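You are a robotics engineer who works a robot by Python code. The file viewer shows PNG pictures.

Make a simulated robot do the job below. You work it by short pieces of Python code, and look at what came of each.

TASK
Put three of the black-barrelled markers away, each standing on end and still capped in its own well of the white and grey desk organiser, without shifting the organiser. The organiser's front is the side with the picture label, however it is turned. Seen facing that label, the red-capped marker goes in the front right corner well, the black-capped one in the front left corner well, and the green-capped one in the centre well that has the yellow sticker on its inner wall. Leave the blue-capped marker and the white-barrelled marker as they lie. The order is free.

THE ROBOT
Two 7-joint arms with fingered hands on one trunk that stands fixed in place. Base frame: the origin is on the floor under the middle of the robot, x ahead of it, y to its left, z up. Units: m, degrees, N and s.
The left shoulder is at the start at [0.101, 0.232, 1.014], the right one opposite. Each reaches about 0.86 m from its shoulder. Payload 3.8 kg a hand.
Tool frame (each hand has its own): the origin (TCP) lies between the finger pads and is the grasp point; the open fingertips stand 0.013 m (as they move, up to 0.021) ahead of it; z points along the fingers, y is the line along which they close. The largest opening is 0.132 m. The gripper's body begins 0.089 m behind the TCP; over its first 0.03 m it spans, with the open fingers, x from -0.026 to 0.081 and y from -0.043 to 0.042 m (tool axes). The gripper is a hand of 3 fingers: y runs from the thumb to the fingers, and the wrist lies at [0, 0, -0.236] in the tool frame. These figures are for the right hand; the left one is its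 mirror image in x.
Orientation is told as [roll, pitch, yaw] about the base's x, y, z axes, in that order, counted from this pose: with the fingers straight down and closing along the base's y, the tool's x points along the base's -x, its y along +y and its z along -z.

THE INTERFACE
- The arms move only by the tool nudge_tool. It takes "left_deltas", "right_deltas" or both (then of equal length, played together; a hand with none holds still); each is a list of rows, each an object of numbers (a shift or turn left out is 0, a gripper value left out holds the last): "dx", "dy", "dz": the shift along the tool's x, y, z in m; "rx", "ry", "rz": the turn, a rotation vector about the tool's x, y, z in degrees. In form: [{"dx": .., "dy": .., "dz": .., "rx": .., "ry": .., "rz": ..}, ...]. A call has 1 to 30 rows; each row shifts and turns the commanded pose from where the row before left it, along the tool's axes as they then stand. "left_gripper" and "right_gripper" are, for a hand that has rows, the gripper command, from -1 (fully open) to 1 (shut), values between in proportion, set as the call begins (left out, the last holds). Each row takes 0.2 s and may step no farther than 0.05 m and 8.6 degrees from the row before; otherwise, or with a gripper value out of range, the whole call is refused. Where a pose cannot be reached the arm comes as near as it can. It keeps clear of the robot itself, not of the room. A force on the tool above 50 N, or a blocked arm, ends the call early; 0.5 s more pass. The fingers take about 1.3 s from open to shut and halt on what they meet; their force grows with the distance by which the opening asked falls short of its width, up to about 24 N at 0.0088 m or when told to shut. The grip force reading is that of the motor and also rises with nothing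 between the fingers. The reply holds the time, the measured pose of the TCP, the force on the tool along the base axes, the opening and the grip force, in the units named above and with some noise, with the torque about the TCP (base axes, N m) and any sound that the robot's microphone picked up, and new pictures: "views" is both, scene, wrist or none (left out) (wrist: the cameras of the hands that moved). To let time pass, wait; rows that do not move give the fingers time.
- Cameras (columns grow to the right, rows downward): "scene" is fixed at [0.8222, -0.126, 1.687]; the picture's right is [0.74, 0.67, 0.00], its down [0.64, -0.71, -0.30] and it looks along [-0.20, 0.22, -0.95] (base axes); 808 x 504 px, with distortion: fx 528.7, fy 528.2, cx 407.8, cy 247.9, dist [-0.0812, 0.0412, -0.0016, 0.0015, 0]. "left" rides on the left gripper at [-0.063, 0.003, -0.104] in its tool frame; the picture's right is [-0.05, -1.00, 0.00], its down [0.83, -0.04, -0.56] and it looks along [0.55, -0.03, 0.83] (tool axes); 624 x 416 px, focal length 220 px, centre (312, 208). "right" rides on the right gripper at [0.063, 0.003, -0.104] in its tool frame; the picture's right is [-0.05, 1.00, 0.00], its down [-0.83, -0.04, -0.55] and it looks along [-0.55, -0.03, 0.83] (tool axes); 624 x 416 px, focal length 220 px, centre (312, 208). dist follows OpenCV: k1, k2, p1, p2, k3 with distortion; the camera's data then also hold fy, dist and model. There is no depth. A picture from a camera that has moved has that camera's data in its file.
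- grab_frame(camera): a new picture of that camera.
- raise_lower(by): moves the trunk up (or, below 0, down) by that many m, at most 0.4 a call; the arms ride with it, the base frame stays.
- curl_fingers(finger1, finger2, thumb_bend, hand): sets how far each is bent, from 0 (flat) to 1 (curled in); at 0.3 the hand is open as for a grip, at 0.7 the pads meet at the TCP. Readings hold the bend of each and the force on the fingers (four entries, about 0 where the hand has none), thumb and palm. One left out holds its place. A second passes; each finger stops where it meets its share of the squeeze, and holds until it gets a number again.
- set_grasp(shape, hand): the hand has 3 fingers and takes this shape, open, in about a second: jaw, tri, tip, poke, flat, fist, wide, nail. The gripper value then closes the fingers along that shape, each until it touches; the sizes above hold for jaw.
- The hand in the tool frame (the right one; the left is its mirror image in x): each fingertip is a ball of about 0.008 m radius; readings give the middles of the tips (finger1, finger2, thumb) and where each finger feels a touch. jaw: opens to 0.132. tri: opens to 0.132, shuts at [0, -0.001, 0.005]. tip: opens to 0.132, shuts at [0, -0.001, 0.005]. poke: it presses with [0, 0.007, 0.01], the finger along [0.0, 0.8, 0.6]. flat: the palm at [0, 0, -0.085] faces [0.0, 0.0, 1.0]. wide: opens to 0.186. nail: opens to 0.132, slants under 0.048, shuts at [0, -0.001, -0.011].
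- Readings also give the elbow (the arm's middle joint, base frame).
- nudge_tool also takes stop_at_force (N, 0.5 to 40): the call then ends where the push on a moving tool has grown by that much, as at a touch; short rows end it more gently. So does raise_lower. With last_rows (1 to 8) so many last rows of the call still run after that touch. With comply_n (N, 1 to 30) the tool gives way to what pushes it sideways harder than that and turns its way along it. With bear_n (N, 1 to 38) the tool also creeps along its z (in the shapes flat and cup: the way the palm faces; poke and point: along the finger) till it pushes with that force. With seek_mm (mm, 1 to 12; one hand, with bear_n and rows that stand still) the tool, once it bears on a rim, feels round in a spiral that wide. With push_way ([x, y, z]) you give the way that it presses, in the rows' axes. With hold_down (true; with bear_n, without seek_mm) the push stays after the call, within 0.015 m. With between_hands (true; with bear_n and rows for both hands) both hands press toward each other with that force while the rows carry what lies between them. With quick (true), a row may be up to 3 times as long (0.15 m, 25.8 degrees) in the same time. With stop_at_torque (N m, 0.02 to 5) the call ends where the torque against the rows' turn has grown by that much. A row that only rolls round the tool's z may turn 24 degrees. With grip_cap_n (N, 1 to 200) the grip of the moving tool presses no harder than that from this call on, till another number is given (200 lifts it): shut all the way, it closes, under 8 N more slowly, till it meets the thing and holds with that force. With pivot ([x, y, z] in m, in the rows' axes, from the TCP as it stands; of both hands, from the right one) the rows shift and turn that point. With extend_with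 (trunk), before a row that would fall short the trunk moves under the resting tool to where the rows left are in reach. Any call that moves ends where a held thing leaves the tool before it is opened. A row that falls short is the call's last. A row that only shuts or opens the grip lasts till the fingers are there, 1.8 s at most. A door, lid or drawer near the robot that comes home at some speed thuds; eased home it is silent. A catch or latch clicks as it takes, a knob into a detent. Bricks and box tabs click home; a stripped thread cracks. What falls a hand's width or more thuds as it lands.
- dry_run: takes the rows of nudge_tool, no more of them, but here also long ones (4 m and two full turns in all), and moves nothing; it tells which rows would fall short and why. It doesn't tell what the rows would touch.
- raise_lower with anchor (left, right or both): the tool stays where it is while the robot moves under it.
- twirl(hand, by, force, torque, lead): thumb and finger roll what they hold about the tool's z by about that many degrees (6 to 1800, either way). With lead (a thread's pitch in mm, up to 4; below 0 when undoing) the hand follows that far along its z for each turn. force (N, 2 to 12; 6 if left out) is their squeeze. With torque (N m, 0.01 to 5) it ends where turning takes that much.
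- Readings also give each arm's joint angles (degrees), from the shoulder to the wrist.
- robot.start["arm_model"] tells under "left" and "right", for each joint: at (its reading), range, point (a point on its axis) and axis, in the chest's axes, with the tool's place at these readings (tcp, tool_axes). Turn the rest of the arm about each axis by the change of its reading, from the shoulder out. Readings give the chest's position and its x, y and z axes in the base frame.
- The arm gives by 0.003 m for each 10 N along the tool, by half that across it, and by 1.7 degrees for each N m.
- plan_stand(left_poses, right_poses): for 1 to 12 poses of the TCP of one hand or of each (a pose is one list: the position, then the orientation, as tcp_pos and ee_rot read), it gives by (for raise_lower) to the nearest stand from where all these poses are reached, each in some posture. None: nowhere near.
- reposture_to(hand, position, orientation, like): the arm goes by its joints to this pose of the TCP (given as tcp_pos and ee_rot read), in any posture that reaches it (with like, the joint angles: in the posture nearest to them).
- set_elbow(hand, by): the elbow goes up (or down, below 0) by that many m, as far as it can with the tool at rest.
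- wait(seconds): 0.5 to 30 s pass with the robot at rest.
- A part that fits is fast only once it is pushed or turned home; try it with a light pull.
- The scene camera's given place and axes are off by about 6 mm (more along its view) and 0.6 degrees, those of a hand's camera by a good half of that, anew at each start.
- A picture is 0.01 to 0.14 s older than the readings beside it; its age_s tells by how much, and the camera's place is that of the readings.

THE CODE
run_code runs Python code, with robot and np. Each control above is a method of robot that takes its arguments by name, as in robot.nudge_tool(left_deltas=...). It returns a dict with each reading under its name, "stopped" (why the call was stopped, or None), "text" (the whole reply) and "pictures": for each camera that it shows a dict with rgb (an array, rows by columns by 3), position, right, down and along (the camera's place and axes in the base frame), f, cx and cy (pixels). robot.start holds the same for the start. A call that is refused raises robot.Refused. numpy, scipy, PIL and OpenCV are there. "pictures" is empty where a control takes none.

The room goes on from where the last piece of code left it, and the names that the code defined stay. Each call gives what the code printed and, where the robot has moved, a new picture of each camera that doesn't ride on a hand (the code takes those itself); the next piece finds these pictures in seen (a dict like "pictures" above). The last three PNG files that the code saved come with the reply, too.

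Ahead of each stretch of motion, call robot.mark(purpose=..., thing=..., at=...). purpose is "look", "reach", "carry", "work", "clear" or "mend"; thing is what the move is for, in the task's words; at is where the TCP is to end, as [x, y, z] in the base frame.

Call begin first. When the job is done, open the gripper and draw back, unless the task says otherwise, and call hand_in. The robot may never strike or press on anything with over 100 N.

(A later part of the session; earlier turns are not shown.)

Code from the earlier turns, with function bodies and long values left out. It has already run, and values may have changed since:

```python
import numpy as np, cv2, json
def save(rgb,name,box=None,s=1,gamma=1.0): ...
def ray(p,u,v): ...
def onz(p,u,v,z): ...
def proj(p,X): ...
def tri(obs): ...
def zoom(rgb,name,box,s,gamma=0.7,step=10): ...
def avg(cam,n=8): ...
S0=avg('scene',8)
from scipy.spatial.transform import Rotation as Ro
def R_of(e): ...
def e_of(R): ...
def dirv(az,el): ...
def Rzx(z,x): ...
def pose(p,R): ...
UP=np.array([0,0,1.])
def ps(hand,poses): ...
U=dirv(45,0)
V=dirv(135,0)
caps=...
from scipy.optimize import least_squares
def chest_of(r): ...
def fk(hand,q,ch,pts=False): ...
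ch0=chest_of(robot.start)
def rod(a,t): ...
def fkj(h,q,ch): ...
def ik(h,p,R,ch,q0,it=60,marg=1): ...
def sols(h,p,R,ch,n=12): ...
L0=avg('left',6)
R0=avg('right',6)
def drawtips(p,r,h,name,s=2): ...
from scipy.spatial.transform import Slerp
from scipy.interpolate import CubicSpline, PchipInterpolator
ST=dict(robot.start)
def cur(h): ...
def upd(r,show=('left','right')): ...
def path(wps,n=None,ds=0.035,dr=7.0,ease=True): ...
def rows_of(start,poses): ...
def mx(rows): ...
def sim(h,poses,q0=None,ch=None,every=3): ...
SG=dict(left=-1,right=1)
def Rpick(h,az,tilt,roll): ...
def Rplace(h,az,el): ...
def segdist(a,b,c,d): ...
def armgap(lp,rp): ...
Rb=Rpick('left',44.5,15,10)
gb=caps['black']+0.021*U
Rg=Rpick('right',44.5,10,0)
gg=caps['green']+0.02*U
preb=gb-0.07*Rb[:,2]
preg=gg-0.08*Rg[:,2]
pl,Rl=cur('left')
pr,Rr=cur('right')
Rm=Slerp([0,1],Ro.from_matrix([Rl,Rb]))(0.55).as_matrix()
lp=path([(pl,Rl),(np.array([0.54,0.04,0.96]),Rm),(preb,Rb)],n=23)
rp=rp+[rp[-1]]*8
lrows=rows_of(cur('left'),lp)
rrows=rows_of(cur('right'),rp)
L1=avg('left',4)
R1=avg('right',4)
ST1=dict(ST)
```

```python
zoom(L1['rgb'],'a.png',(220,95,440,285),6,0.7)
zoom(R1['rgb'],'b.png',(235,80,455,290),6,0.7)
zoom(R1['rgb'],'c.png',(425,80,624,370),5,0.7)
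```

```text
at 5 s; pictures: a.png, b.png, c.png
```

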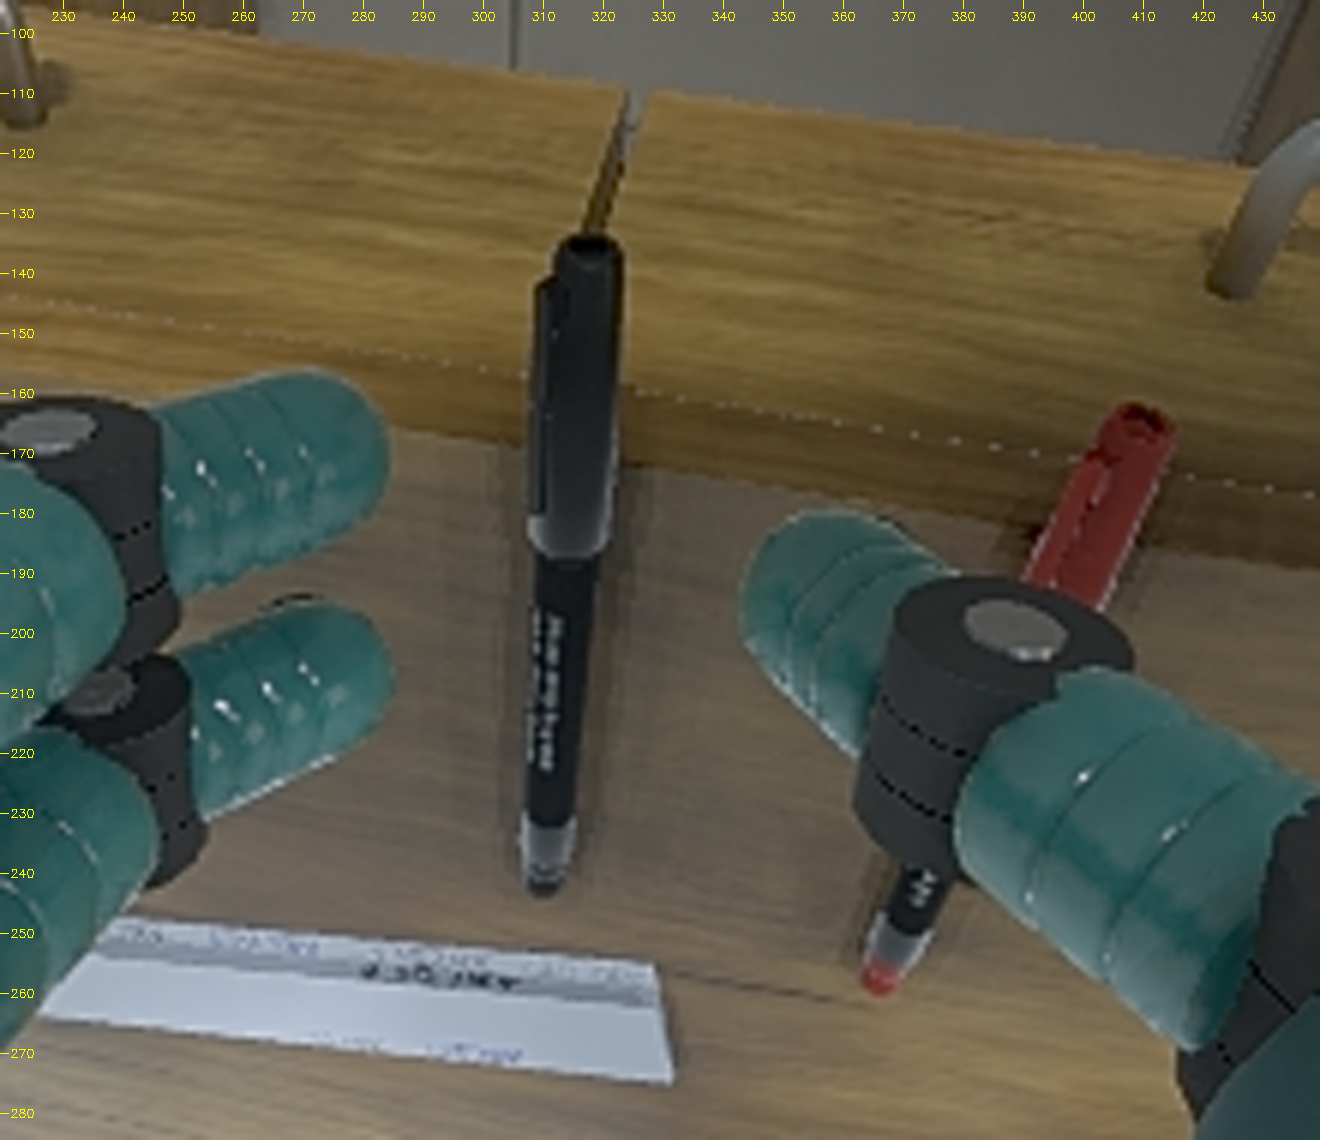

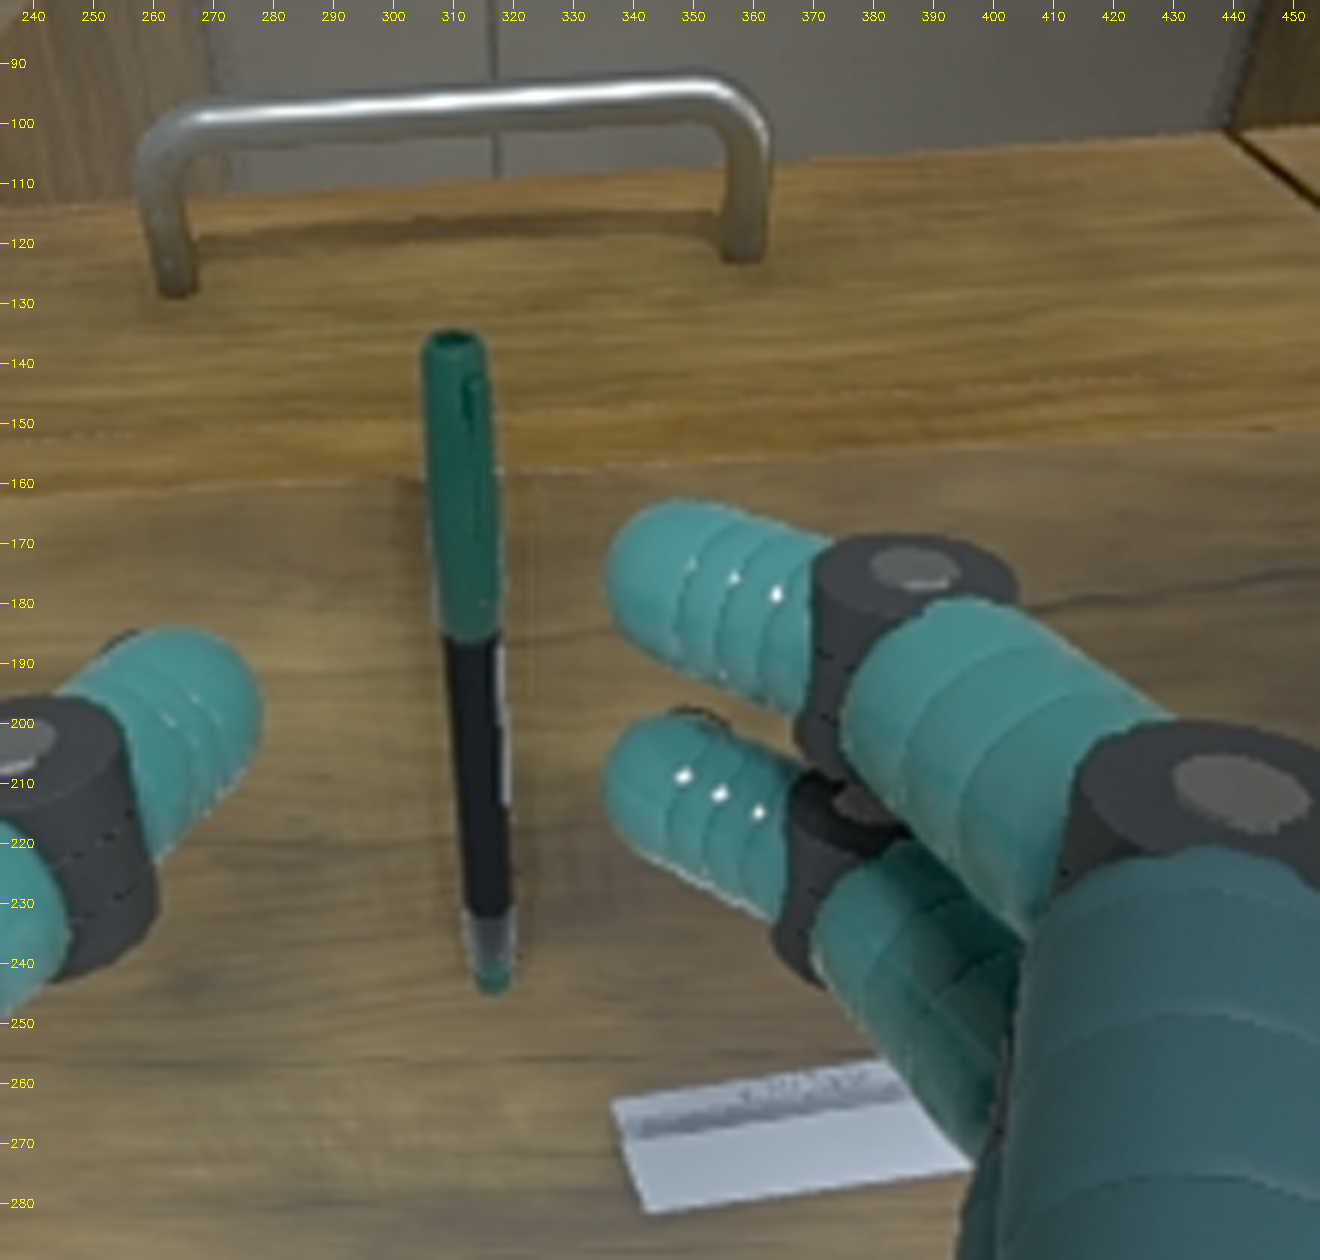

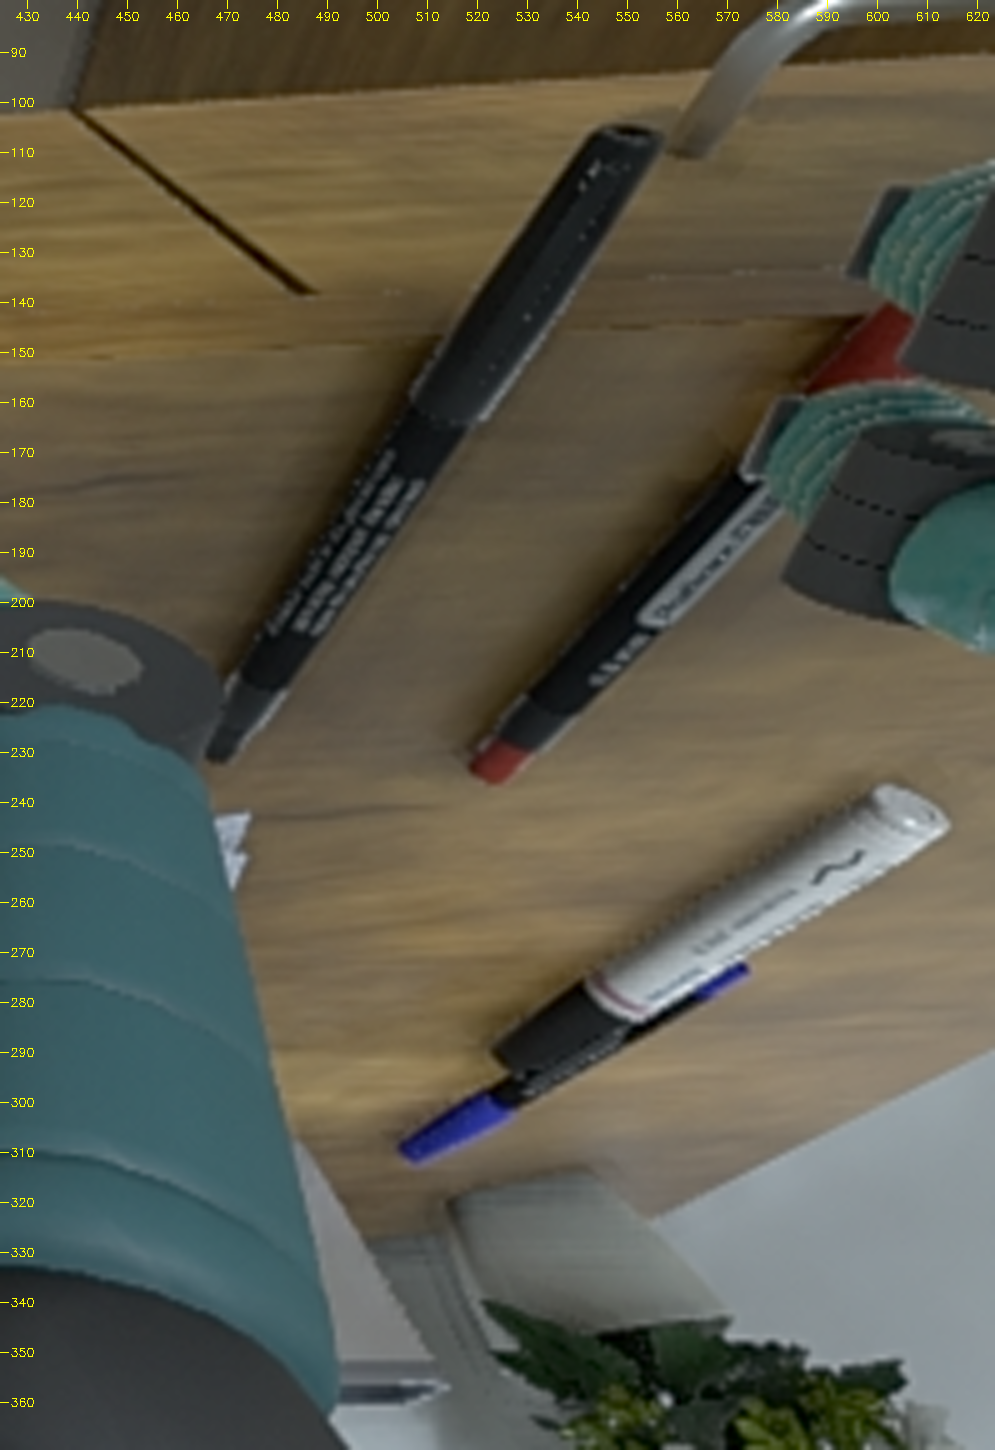

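```python
zoom(L1['rgb'],'a.png',(295,290,435,400),9,0.7)
zoom(S0['rgb'],'b.png',(370,200,510,425),6,0.7)
zoom(L1['rgb'],'c.png',(90,60,250,210),8,0.7)
```

```text
at 5 s; pictures: a.png, b.png, c.png
```

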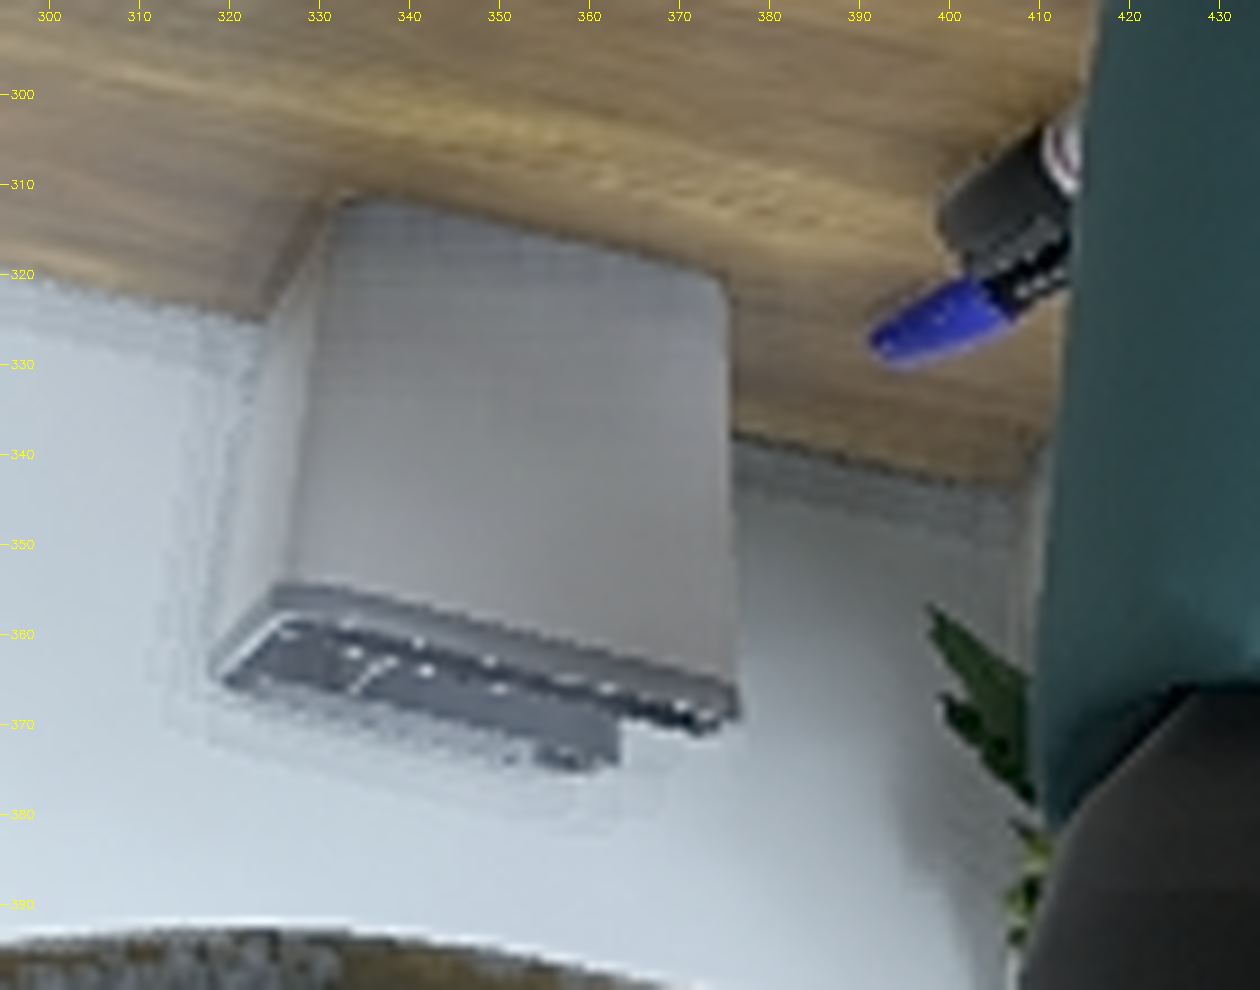

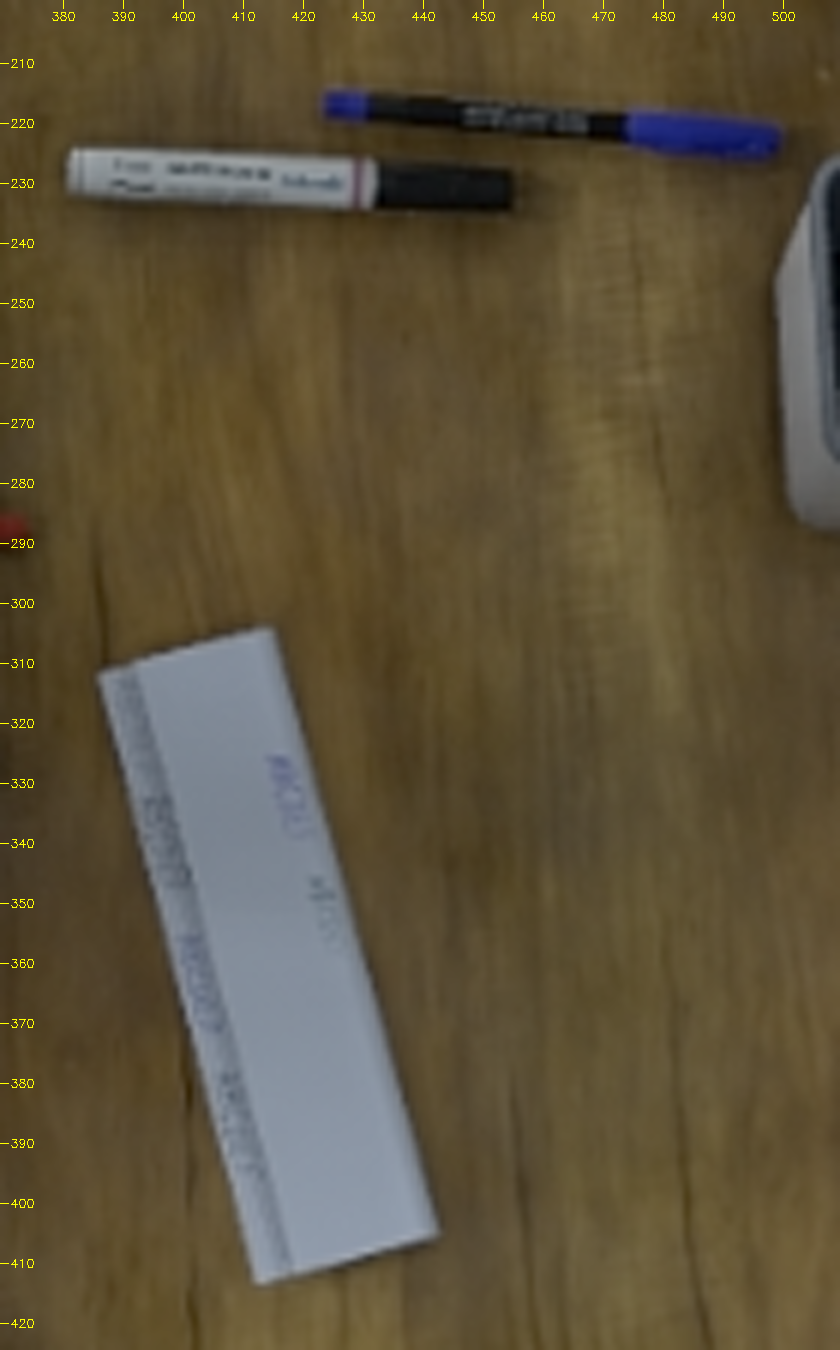

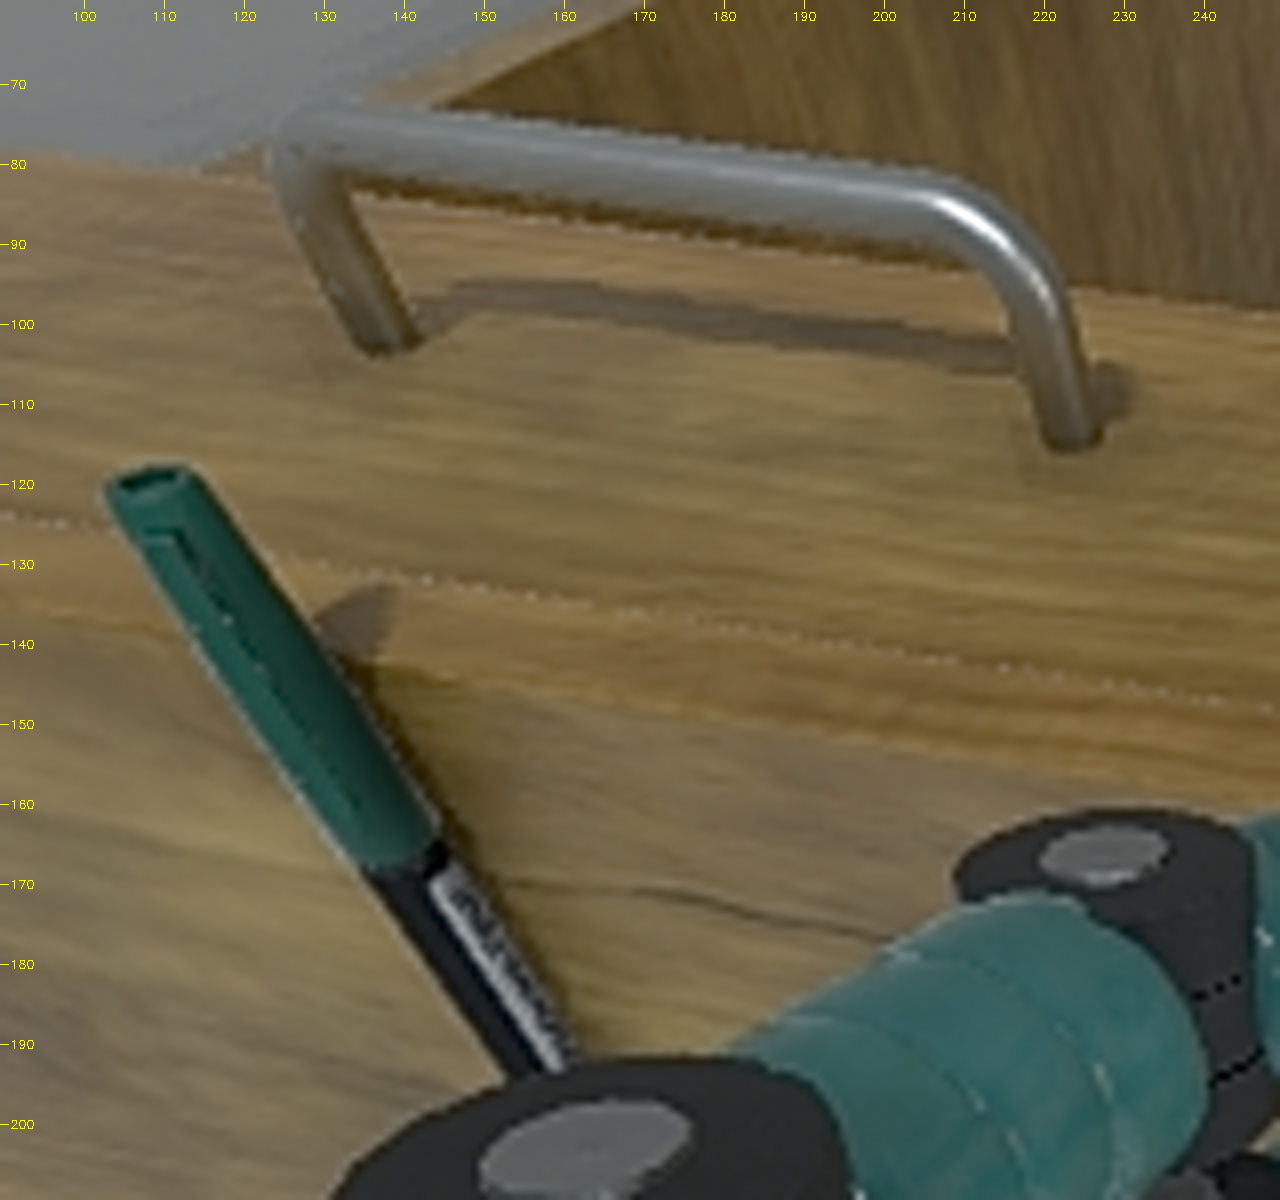

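```python
VIEWS=dict(S0=(S0,'scene'),L0=(L0,'left'),R0=(R0,'right'),L1=(L1,'left'),R1=(R1,'right'))
OBS=dict(
bcap=dict(S0=(288.5,330.8),L0=(552,70.5),R0=(326.3,182.2),L1=(317.5,135.5),R1=(550,106.5)),
btail=dict(S0=(368.3,326.6),R0=(377,224.7),L1=(310,241.8),R1=(468.5,230)),
rcap=dict(S0=(296,291.7),L0=(501.7,97.8),R0=(362.5,158),L1=(409.5,164.5)),
rtail=dict(S0=(374.5,287.7),L0=(469.8,14),R0=(410.8,206),L1=(366,258),R1=(522,234)),
gcap=dict(S0=(295.7,435.5),R0=(270.3,242.7),L1=(108,119.7),R1=(309.7,136)),
gtail=dict(S0=(380.3,431.7),R0=(319,272.5),R1=(316.5,243.3)),
hA=dict(L1=(137.7,102),R1=(264,127.5),R0=(270.5,236)),
hB=dict(L1=(223.5,114),R1=(358.3,122),R0=(298.2,210)),
hC=dict(L1=(424.7,142),R1=(562,110)),
gap=dict(L1=(326,109),R1=(439,101),R0=(332.3,169.3)),
pa=dict(S0=(385.7,311.7),R0=(397.2,224.3),L1=(328.7,255),R1=(474.5,242)),
pb=dict(S0=(415,303.8),R0=(417,235),L1=(332,275)),
pc=dict(S0=(411.8,413.7),R0=(343.3,276.3),R1=(336.3,262.8)),
pd=dict(S0=(442.7,405.3),R0=(361,284.2),R1=(342.2,281.8)),
blue=dict(S0=(499.7,222.7),R0=(523.5,239),L1=(393,328.3),R1=(506.5,310)),
white=dict(S0=(380.8,228),R1=(607,241.5),L0=(392,66.5)),
corner=dict(S0=(310.5,154),L0=(355.5,187)),
oB=dict(S0=(563,225.5),R0=(551,299),L1=(363,374)),
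oA=dict(S0=(524,225.5),R0=(541,284)),
oC=dict(S0=(527,261.3),R0=(505.5,298),L1=(337.5,362.8)),
oD=dict(S0=(566,261.3),R0=(517,311),L1=(333.5,366.5)),
)
def tipw(s,h,i): return np.array(s[h+'_tcp_pos'])+R_of(s[h+'_ee_rot'])@np.array(s[h+'_fingertips'][i])
FIX=[('L1',tipw(ST1,'left',0),(270,170.3)),('L1',tipw(ST1,'left',1),(272.3,207.7)),('L1',tipw(ST1,'left',2),(357.5,194)),
('R1',tipw(ST1,'right',0),(349.7,177.3)),('R1',tipw(ST1,'right',1),(348,211.3)),('R1',tipw(ST1,'right',2),(264.3,197.5))]
CAL=dict(scene=np.zeros(6),left=np.zeros(6),right=np.zeros(6))
def corr(p,c):
    if isinstance(c,str): c=CAL[c]
    M=np.stack([p['right'],p['down'],p['along']],1);q=dict(p)
    q['position']=np.array(p['position'])+M@c[:3];M=M@Ro.from_rotvec(c[3:]).as_matrix()
    q['right'],q['down'],q['along']=M.T;return q
def bundle(verbose=True):
    global PT,VC
    names=list(OBS);vn=list(VIEWS);cams=['scene','left','right']
    X0=[tri([(VIEWS[v][0],*uv) for v,uv in OBS[n].items()])[0] for n in names]
    x0=np.r_[np.zeros(18+6*len(vn)),np.ravel(X0)]
    def unpack(x):
        cal={c:x[6*i:6*i+6] for i,c in enumerate(cams)}
        ev={v:x[18+6*i:24+6*i] for i,v in enumerate(vn)}
        vc={v:corr(VIEWS[v][0],cal[VIEWS[v][1]]+ev[v]) for v in vn}
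        return cal,ev,vc,dict(zip(names,x[18+6*len(vn):].reshape(-1,3)))
    def res(x):
        cal,ev,vc,pt=unpack(x);r=[]
        for v in vn:
            ns=[n for n in names if v in OBS[n]]
            if ns: r+=list(((proj(vc[v],np.array([pt[n] for n in ns]))-np.array([OBS[n][v] for n in ns]))/0.6).ravel())
        for v,X,uv in FIX: r+=list((proj(vc[v],X)[0]-uv)/1.2)
        r+=list(cal['scene']/np.array([.004,.004,.008,.007,.007,.007]))
        for c in('left','right'): r+=list(cal[c]/np.array([.0025,.0025,.004,.005,.005,.005]))
        for v in vn: r+=list(ev[v]/(np.array([.0005]*3+[.0015]*3) if VIEWS[v][1]!='scene' else 1e-5))
        return np.array(r)
    s=least_squares(res,x0,loss='soft_l1',x_scale=0.003)
    cal,ev,VC,PT=unpack(s.x);CAL.update(cal)
    if verbose:
        for c in cal: print(c,(cal[c][:3]*1000).round(1),np.degrees(cal[c][3:]).round(2))
        for n in names: print(n,np.array2string(PT[n],precision=4),'uv',round(PT[n]@U,4),round(PT[n]@V,4),{v:round(float(np.linalg.norm(proj(VC[v],PT[n])[0]-uv)),1) for v,uv in OBS[n].items()})
        print([ (v,(proj(VC[v],X)[0]-uv).round(1)) for v,X,uv in FIX])
bundle()
for v,uv in (('L1',(290,167)),('L1',(340,174)),('L1',(430,188.5)),('R1',(250,161.3)),('R1',(340,157.3)),('R1',(450,151.2)),('R1',(580,143.3)),('S0',(310,280)),('S0',(310.3,340)),('S0',(311.3,420))):
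    print(v,[round(onz(VC[v],*uv,z)@U,4) for z in (0.74,0.745,0.75)])
```

```text
scene [ 0.1  0.  -0.9] [ 0.22 -0.06  0.3 ]
left [-1.6  0.3  2.4] [ 0.08  0.07 -0.02]
right [ 2.1 -0.2 -5.3] [-0.37  0.3  -0.19]
bcap [ 0.5704 -0.1638  0.756 ] uv 0.2875 -0.5192 {'S0': 0.5, 'L0': 0.6, 'R0': 0.5, 'L1': 0.5, 'R1': 0.3}
btail [ 0.6695 -0.0643  0.7566] uv 0.4279 -0.5188 {'S0': 0.6, 'R0': 0.4, 'L1': 0.2, 'R1': 0.3}
rcap [ 0.5294 -0.105   0.7562] uv 0.3001 -0.4486 {'S0': 0.1, 'L0': 0.3, 'R0': 0.5, 'L1': 0.2}
rtail [ 0.6292 -0.0053  0.7558] uv 0.4412 -0.4487 {'S0': 0.8, 'L0': 0.2, 'R0': 1.0, 'L1': 0.6, 'R1': 0.0}
gcap [ 0.7055 -0.2818  0.7563] uv 0.2996 -0.6981 {'S0': 0.4, 'R0': 0.5, 'L1': 0.1, 'R1': 0.2}
gtail [ 0.8065 -0.1818  0.7556] uv 0.4417 -0.6988 {'S0': 0.1, 'R0': 0.3, 'R1': 0.1}
hA [ 0.764  -0.3019  0.6701] uv 0.3268 -0.7537 {'L1': 0.0, 'R1': 0.2, 'R0': 0.5}
hB [ 0.6857 -0.2238  0.6707] uv 0.3267 -0.6431 {'L1': 0.1, 'R1': 0.3, 'R0': 0.7}
hC [ 0.5237 -0.0608  0.6702] uv 0.3273 -0.4133 {'L1': 0.2, 'R1': 0.2}
gap [ 0.6058 -0.1422  0.62  ] uv 0.3279 -0.5289 {'L1': 0.3, 'R1': 0.6, 'R0': 1.2}
pa [ 0.6748 -0.0229  0.7504] uv 0.461 -0.4934 {'S0': 0.3, 'R0': 0.4, 'L1': 0.1, 'R1': 0.2}
pb [0.7044 0.0223 0.752 ] uv 0.5139 -0.4823 {'S0': 0.0, 'R0': 0.4, 'L1': 0.3}
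pc [ 0.8267 -0.1245  0.7509] uv 0.4965 -0.6726 {'S0': 0.1, 'R0': 0.3, 'R1': 0.2}
pd [ 0.857  -0.0794  0.7526] uv 0.5499 -0.6621 {'S0': 0.3, 'R0': 0.4, 'R1': 0.1}
blue [0.7212 0.2423 0.7571] uv 0.6813 -0.3386 {'S0': 0.4, 'R0': 0.4, 'L1': 0.8, 'R1': 0.6}
white [0.5629 0.0873 0.7586] uv 0.4597 -0.3363 {'S0': 0.5, 'R1': 0.3, 'L0': 0.2}
corner [0.3532 0.1088 0.7573] uv 0.3266 -0.1728 {'S0': 0.3, 'L0': 0.3}
oB [0.8149 0.2822 0.8325] uv 0.7758 -0.3767 {'S0': 0.1, 'R0': 0.2, 'L1': 0.3}
oA [0.7647 0.2362 0.833 ] uv 0.7078 -0.3737 {'S0': 0.4, 'R0': 0.3}
oC [0.8082 0.1892 0.8324] uv 0.7053 -0.4377 {'S0': 0.4, 'R0': 0.2, 'L1': 1.2}
oD [0.857  0.2347 0.8319] uv 0.7719 -0.4401 {'S0': 0.5, 'R0': 0.3, 'L1': 0.2}
[('L1', array([-1.9, -1.6])), ('L1', array([-0.1, -0.3])), ('L1', array([0.5, 0.8])), ('R1', array([ 0.5, -0.4])), ('R1', array([-1.1, -0.3])), ('R1', array([1.2, 2.5]))]
L1 [np.float64(0.3329), np.float64(0.3288), np.float64(0.3248)]
L1 [np.float64(0.3319), np.float64(0.3279), np.float64(0.3239)]
L1 [np.float64(0.3324), np.float64(0.3284), np.float64(0.3243)]
R1 [np.float64(0.3293), np.float64(0.3263), np.float64(0.3233)]
R1 [np.float64(0.3304), np.float64(0.3274), np.float64(0.3244)]
R1 [np.float64(0.3304), np.float64(0.3274), np.float64(0.3244)]
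R1 [np.float64(0.3298), np.float64(0.3267), np.float64(0.3237)]
S0 [np.float64(0.3227), np.float64(0.3236), np.float64(0.3245)]
S0 [np.float64(0.3226), np.float64(0.3235), np.float64(0.3244)]
S0 [np.float64(0.3229), np.float64(0.3238), np.float64(0.3247)]
at 5 s; pictures: none, as the robot has not moved
```

```python
def uvz(u,v,z): return u*U+v*V+z*UP
def touvz(p): return np.array([p@U,p@V,p[2]])
Rb=Rpick('left',45,11,10)
gb=uvz(0.3080,-0.519,0.756)-0.0043*Rb[:,2]
ps_=path([cur('left'),(gb-0.025*Rb[:,2],Rb),(gb,Rb)],n=6)
rows=rows_of(cur('left'),ps_);print(mx(rows));sim('left',ps_)
d=robot.dry_run(left_deltas=rows);print(d['text'])
if 'every row is in reach' in d['text']:
    robot.mark(purpose='reach',thing='black-capped marker',at=[float(x) for x in gb])
    r=upd(robot.nudge_tool(left_deltas=rows),('left',))
    L2=avg('left',3);ST2=dict(ST)
    drawtips(corr(L2,'left'),ST,'left','a.png')
    print(gb,[touvz(tipw(ST,'left',i)) for i in range(3)])
    zoom(L2['rgb'],'b.png',(230,100,400,290),6,0.7)
    print(proj(corr(L2,'left'),np.array([PT['bcap'],PT['btail']])))
```

```text
(6, np.float64(0.014), np.float64(1.4))
0 [ 0.566 -0.157  0.814] err 0.0 [ 136.   13.  -86.   62.  -93.   84. -146.] elbow [0.4   0.113 1.06 ] wrist [ 0.497 -0.169  1.039]
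3 [ 0.58  -0.149  0.777] err 0.0 [ 131.   14.  -87.   60.  -93.   80. -148.] elbow [0.407 0.123 1.036] wrist [ 0.519 -0.153  1.005]
5 [ 0.584 -0.149  0.76 ] err 0.0001 [ 130.   13.  -88.   59.  -94.   78. -149.] elbow [0.407 0.12  1.026] wrist [ 0.523 -0.153  0.989]
every row is in reach
left fingertips at the last pose, as now bent (base frame): [[0.595, -0.172, 0.756], [0.611, -0.155, 0.761], [0.569, -0.13, 0.751]]
t 6.6 stopped: None
left [0.5855, -0.1469, 0.7591] [10.1, 11.0, -133.1] F [-0.1, -0.2, 1.2] w 0.0332 gf 0.1 ff [0.0, 0.0, 0.0, 0.0, 0.1, 0.0] 
   tips [[-0.0121, 0.0244, 0.0056], [0.0124, 0.0234, 0.0058], [0.0001, -0.025, 0.0039]] q [129.6, 13.0, -87.8, 58.7, -94.2, 78.3, -149.1] elbow [0.4061, 0.1201, 1.0272]
chest [0.0565, -0.0005, 0.9995] [0.8418, 0.0, -0.5397]
[ 0.584 -0.149  0.76 ] [array([ 0.299, -0.543,  0.756]), array([ 0.323, -0.542,  0.76 ]), array([ 0.311, -0.494,  0.751])]
[[312.7   156.4  ]
 [304.976 289.408]]
at 7 s; pictures: scene, a.png, b.png
```

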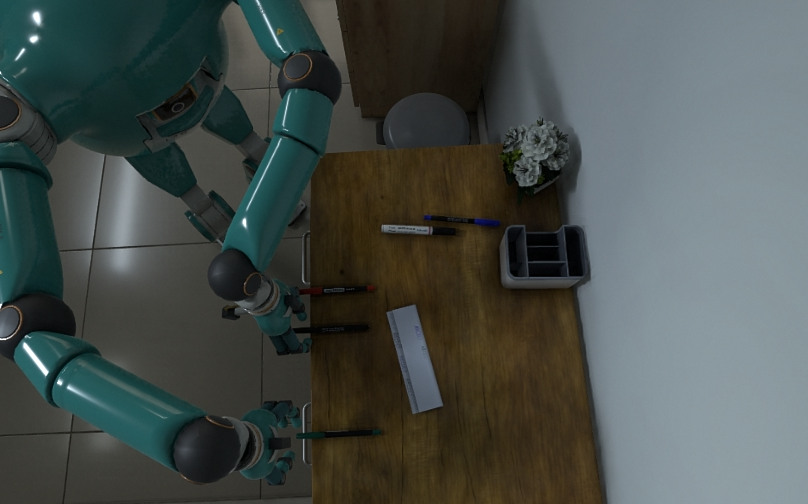

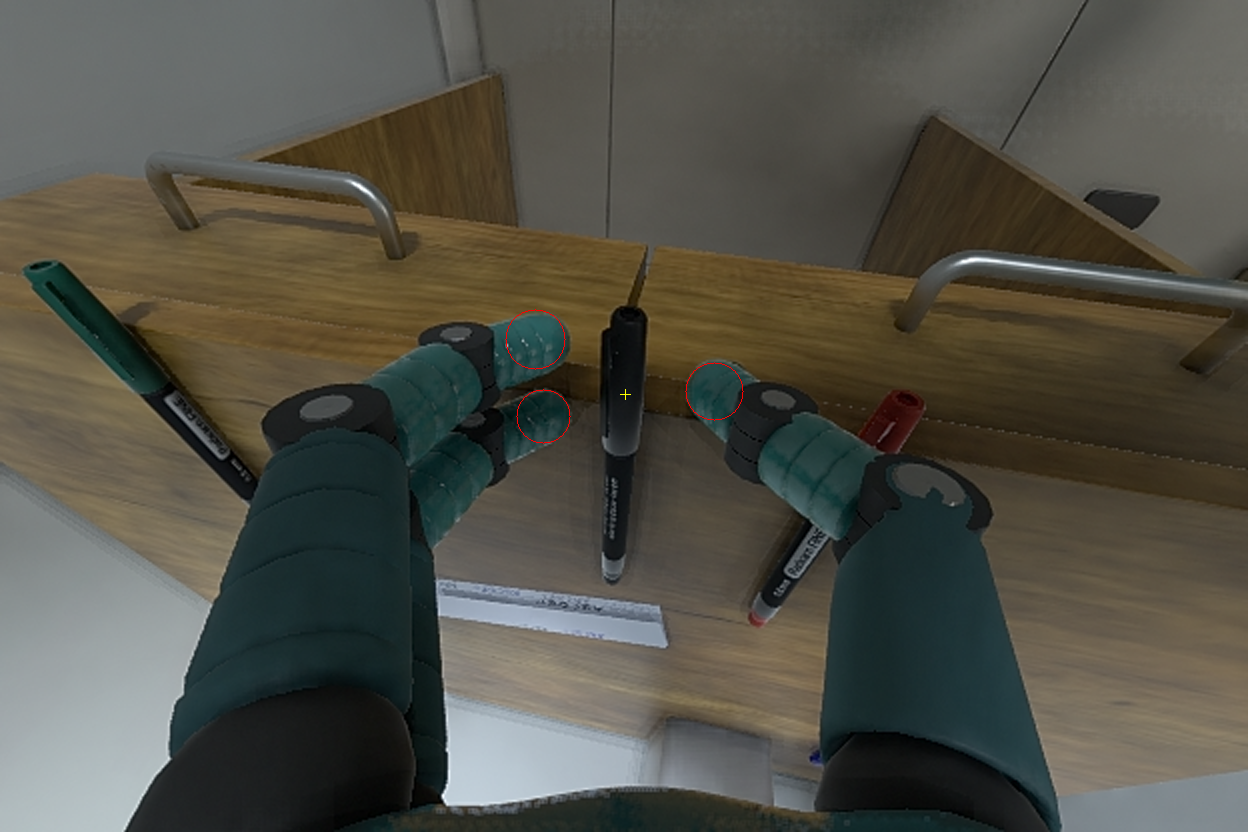

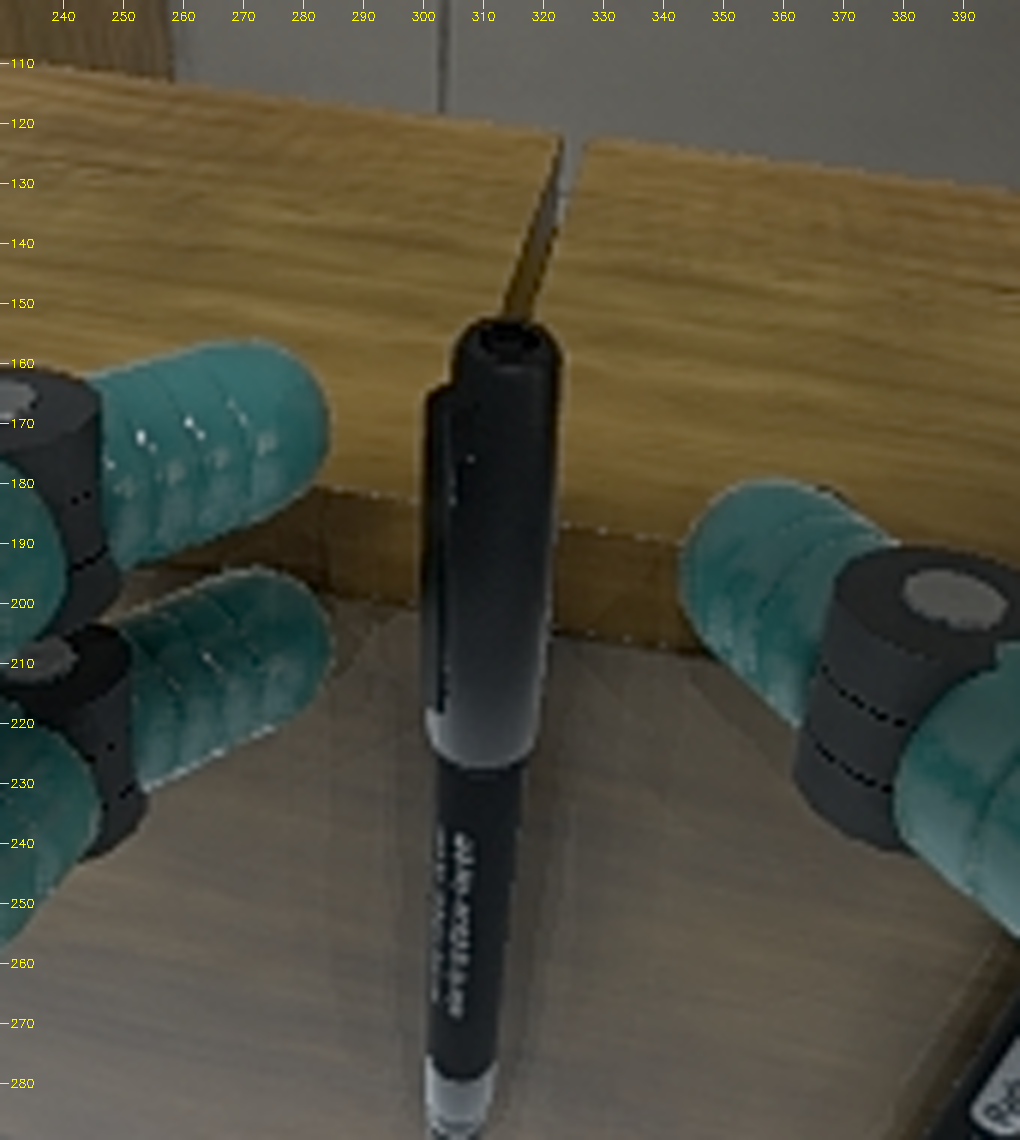

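```python
robot.mark(purpose='reach',thing='black-capped marker',at=[float(x) for x in gb])
r=upd(robot.nudge_tool(left_deltas=[dict()],left_gripper=1,grip_cap_n=10),('left',))
print(r['text'])
L3=avg('left',3);ST3=dict(ST)
zoom(L3['rgb'],'b.png',(230,100,400,310),6,0.7)
```

```text
t 8.3 stopped: None
left [0.5852, -0.1477, 0.7598] [10.3, 11.0, -133.1] F [0.5, -0.4, -0.5] w 0.0069 gf 10.4 ff [2.1, 2.9, 0.0, 0.0, 4.6, 0.1] 
   tips [[-0.0116, 0.0105, 0.0052], [0.0124, 0.0119, 0.0041], [0.0006, -0.0121, 0.0039]] q [129.7, 12.9, -87.8, 58.4, -94.3, 78.2, -149.3] elbow [0.4045, 0.1238, 1.029]
chest [0.0565, -0.0005, 0.9995] [0.8418, 0.0, -0.5397]
time_s: 8.3
left_tcp_pos: [0.5852, -0.1477, 0.7598]
left_ee_rot: [10.3, 11.0, -133.1]
left_force: [0.5, -0.4, -0.5]
left_mean force: [-0.12, 0.01, 0.25]
left_wrist_torque: [0.01, -0.01, 0.0]
left_gripper_width: 0.0069
left_gripper_force: 10.4
left_shape: jaw
left_bend: [0.68, 0.68, 0.68]
left_finger forces: [2.1, 2.9, 0.0, 0.0, 4.6, 0.1]
left_fingertips: [[-0.0116, 0.0105, 0.0052], [0.0124, 0.0119, 0.0041], [0.0006, -0.0121, 0.0039]]
left_touch: [[-0.0115, 0.0053, 0.0036], [0.0121, 0.0063, 0.0065], [-0.0008, -0.0054, 0.0045]]
left_joint angles: [129.7, 12.9, -87.8, 58.4, -94.3, 78.2, -149.3]
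left_elbow: [0.4045, 0.1238, 1.029]
right_tcp_pos: [0.7097, -0.2797, 0.8298]
right_ee_rot: [0.0, -9.9, 44.5]
right_force: [1.0, -0.1, 1.1]
right_mean force: [-0.01, 0.12, 0.06]
right_wrist_torque: [-0.01, -0.02, -0.01]
right_gripper_width: 0.0325
right_gripper_force: 0.1
right_shape: jaw
right_bend: [0.6, 0.6, 0.6]
right_finger forces: [0.1, 0.0, 0.1, 0.0, 0.0, 0.0]
right_fingertips: [[0.012, 0.0243, 0.0053], [-0.0116, 0.0234, 0.0057], [0.0002, -0.0254, 0.0037]]
right_joint angles: [115.4, 57.4, -65.7, 50.4, 91.5, -89.1, -115.1]
right_elbow: [0.392, -0.3797, 1.0196]
left joints allow a turn about the tool's z of: [20.0, -320.0]
trunk travel left (down, up): [-0.3, 0.182]
chest position: [0.0565, -0.0005, 0.9995]
chest axes: [[0.8418, 0.0, -0.5397], [0.0, 1.0, 0.0], [0.5397, 0.0, 0.8418]]
at 8 s; pictures: scene, b.png
```

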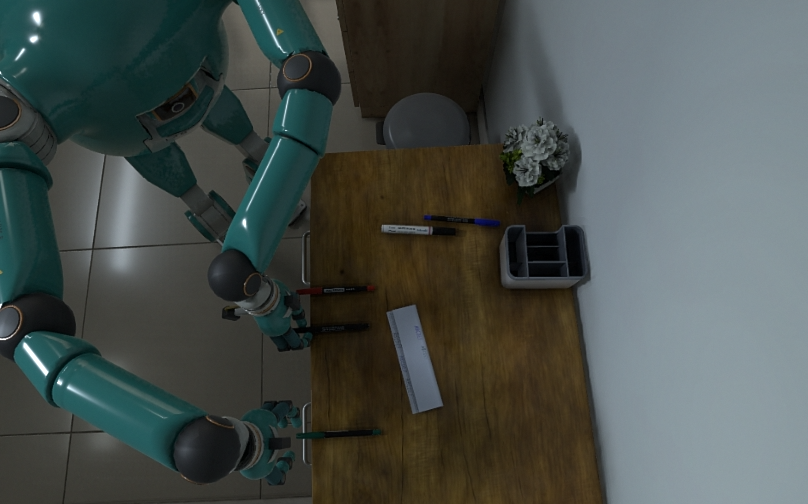

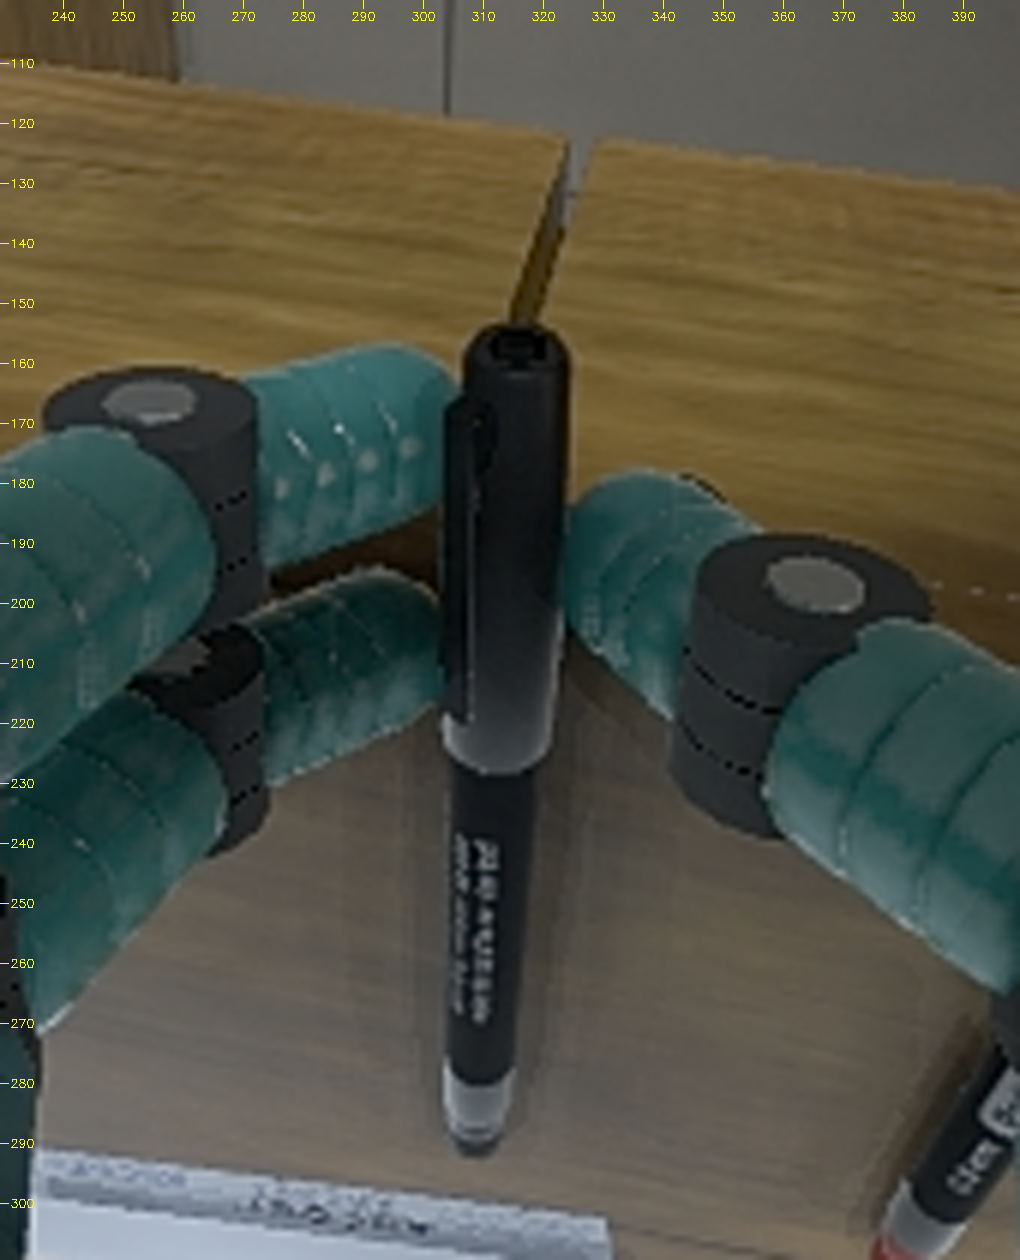

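```python
p0,Rp=cur('left')
mk_dir=Rp.T@U; mk_tail=Rp.T@(PT['btail']-p0); print('marker in tool',mk_dir,mk_tail)
def Rhold(h,az,mdir,down=-UP):
    """tool orientation with marker direction mdir (tool frame) along 'down', tool z at azimuth az"""
    a=mdir/np.linalg.norm(mdir);b=np.array([0,0,1.])-a*a[2];b/=np.linalg.norm(b)
    A=down/np.linalg.norm(down);B=dirv(az,0);B=B-A*(A@B);B/=np.linalg.norm(B)
    return np.stack([A,B,np.cross(A,B)],1)@np.stack([a,b,np.cross(a,b)],1).T
Rv=Rhold('left',6,mk_dir);pv=np.array([0.715,0.235,1.03])
sl=Slerp([0,1],Ro.from_matrix([Rp,Rv]));Rs=lambda t:sl(t).as_matrix()
wps=[(p0,Rp),(p0+np.array([0,0,0.035]),Rp),(np.array([0.59,-0.09,0.88]),Rs(0.2)),(np.array([0.63,0.09,0.98]),Rs(0.62)),(pv,Rv)]
ps_=path(wps,ds=0.025,dr=7.0);rows=rows_of(cur('left'),ps_);print(mx(rows))
q=sim('left',ps_,every=2)
print([round((p+R@mk_tail)[2],3) for p,R in ps_])
print(robot.dry_run(left_deltas=rows)['text'])
Ra=Rhold('left',33,mk_dir)
q=sim('left',path([(pv,Rv),(np.array([0.84,0.275,0.98]),Ra),(np.array([0.84,0.275,0.875]),Ra)]),q0=q,every=2)
```

```text
marker in tool [ 0.981 -0.001  0.194] [ 0.116 -0.     0.026]
(25, np.float64(0.026), np.float64(6.7))
0 [ 0.585 -0.148  0.77 ] err 0.0001 [ 130.   13.  -87.   59.  -94.   79. -149.] elbow [0.407 0.122 1.032] wrist [ 0.524 -0.151  0.998]
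2 [ 0.585 -0.145  0.811] err 0.0 [ 133.   17.  -85.   64.  -93.   80. -144.] elbow [0.41  0.139 1.055] wrist [ 0.519 -0.139  1.037]
4 [ 0.587 -0.118  0.852] err 0.0 [ 134.   29.  -83.   79.  -95.   76. -129.] elbow [0.418 0.198 1.078] wrist [ 0.505 -0.088  1.071]
6 [ 0.591 -0.085  0.885] err 0.0 [ 134.   39.  -81.   91.  -99.   73. -114.] elbow [0.416 0.256 1.091] wrist [ 0.489 -0.034  1.092]
8 [ 0.596 -0.049  0.911] err 0.0 [ 134.   48.  -79.  102. -105.   70. -101.] elbow [0.406 0.307 1.096] wrist [0.473 0.016 1.103]
10 [ 0.604 -0.009  0.935] err 0.0 [ 132.   57.  -78.  110. -111.   67.  -88.] elbow [0.39  0.355 1.095] wrist [0.459 0.065 1.107]
12 [0.613 0.033 0.955] err 0.0 [ 129.   65.  -75.  116. -118.   65.  -75.] elbow [0.37  0.397 1.09 ] wrist [0.447 0.108 1.106]
14 [0.625 0.074 0.973] err 0.0 [ 126.   72.  -73.  121. -126.   64.  -63.] elbow [0.35  0.429 1.083] wrist [0.439 0.144 1.101]
16 [0.638 0.111 0.989] err 0.0 [ 123.   76.  -71.  123. -133.   64.  -50.] elbow [0.334 0.45  1.075] wrist [0.435 0.169 1.095]
18 [0.655 0.146 1.003] err 0.0 [ 119.   79.  -69.  123. -141.   65.  -38.] elbow [0.323 0.463 1.066] wrist [0.438 0.188 1.088]
20 [0.676 0.181 1.015] err 0.0 [ 116.   79.  -67.  121. -148.   67.  -26.] elbow [0.32  0.468 1.058] wrist [0.45  0.2   1.082]
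22 [0.7   0.215 1.025] err 0.0 [ 113.   78.  -65.  117. -154.   70.  -16.] elbow [0.323 0.467 1.049] wrist [0.469 0.208 1.078]
24 [0.715 0.235 1.03 ] err 0.0002 [ 112.   77.  -64.  114. -157.   71.  -10.] elbow [0.328 0.464 1.043] wrist [0.484 0.211 1.076]
[np.float64(0.766), np.float64(0.785), np.float64(0.804), np.float64(0.82), np.float64(0.835), np.float64(0.847), np.float64(0.855), np.float64(0.862), np.float64(0.868), np.float64(0.873), np.float64(0.877), np.float64(0.88), np.float64(0.883), np.float64(0.885), np.float64(0.887), np.float64(0.889), np.float64(0.89), np.float64(0.892), np.float64(0.895), np.float64(0.897), np.float64(0.9), np.float64(0.904), np.float64(0.907), np.float64(0.91), np.float64(0.911)]
every row is in reach
left fingertips at the last pose, as now bent (base frame): [[0.721, 0.247, 1.04], [0.716, 0.248, 1.017], [0.72, 0.224, 1.029]]
0 [0.731 0.24  1.029] err 0.0 [ 113.   75.  -64.  110. -157.   72.  -10.] elbow [0.338 0.455 1.041] wrist [0.502 0.207 1.075]
2 [0.796 0.261 1.017] err 0.0 [ 114.   64.  -67.   91. -162.   73.  -10.] elbow [0.376 0.408 1.028] wrist [0.576 0.188 1.062]
4 [0.837 0.274 0.989] err 0.0001 [ 120.   53.  -79.   72. -162.   75.   -3.] elbow [0.405 0.35  1.035] wrist [0.636 0.16  1.035]
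6 [0.84  0.275 0.949] err 0.0 [ 119.   50.  -84.   68. -163.   76.    3.] elbow [0.411 0.333 1.022] wrist [0.646 0.149 0.995]
8 [0.84  0.275 0.89 ] err 0.0 [ 118.   48.  -92.   66. -163.   74.   12.] elbow [0.415 0.325 1.007] wrist [0.646 0.149 0.935]
9 [0.84  0.275 0.875] err 0.0 [ 118.   47.  -94.   65. -163.   73.   15.] elbow [0.416 0.321 1.003] wrist [0.646 0.149 0.921]
at 8 s; pictures: scene
```

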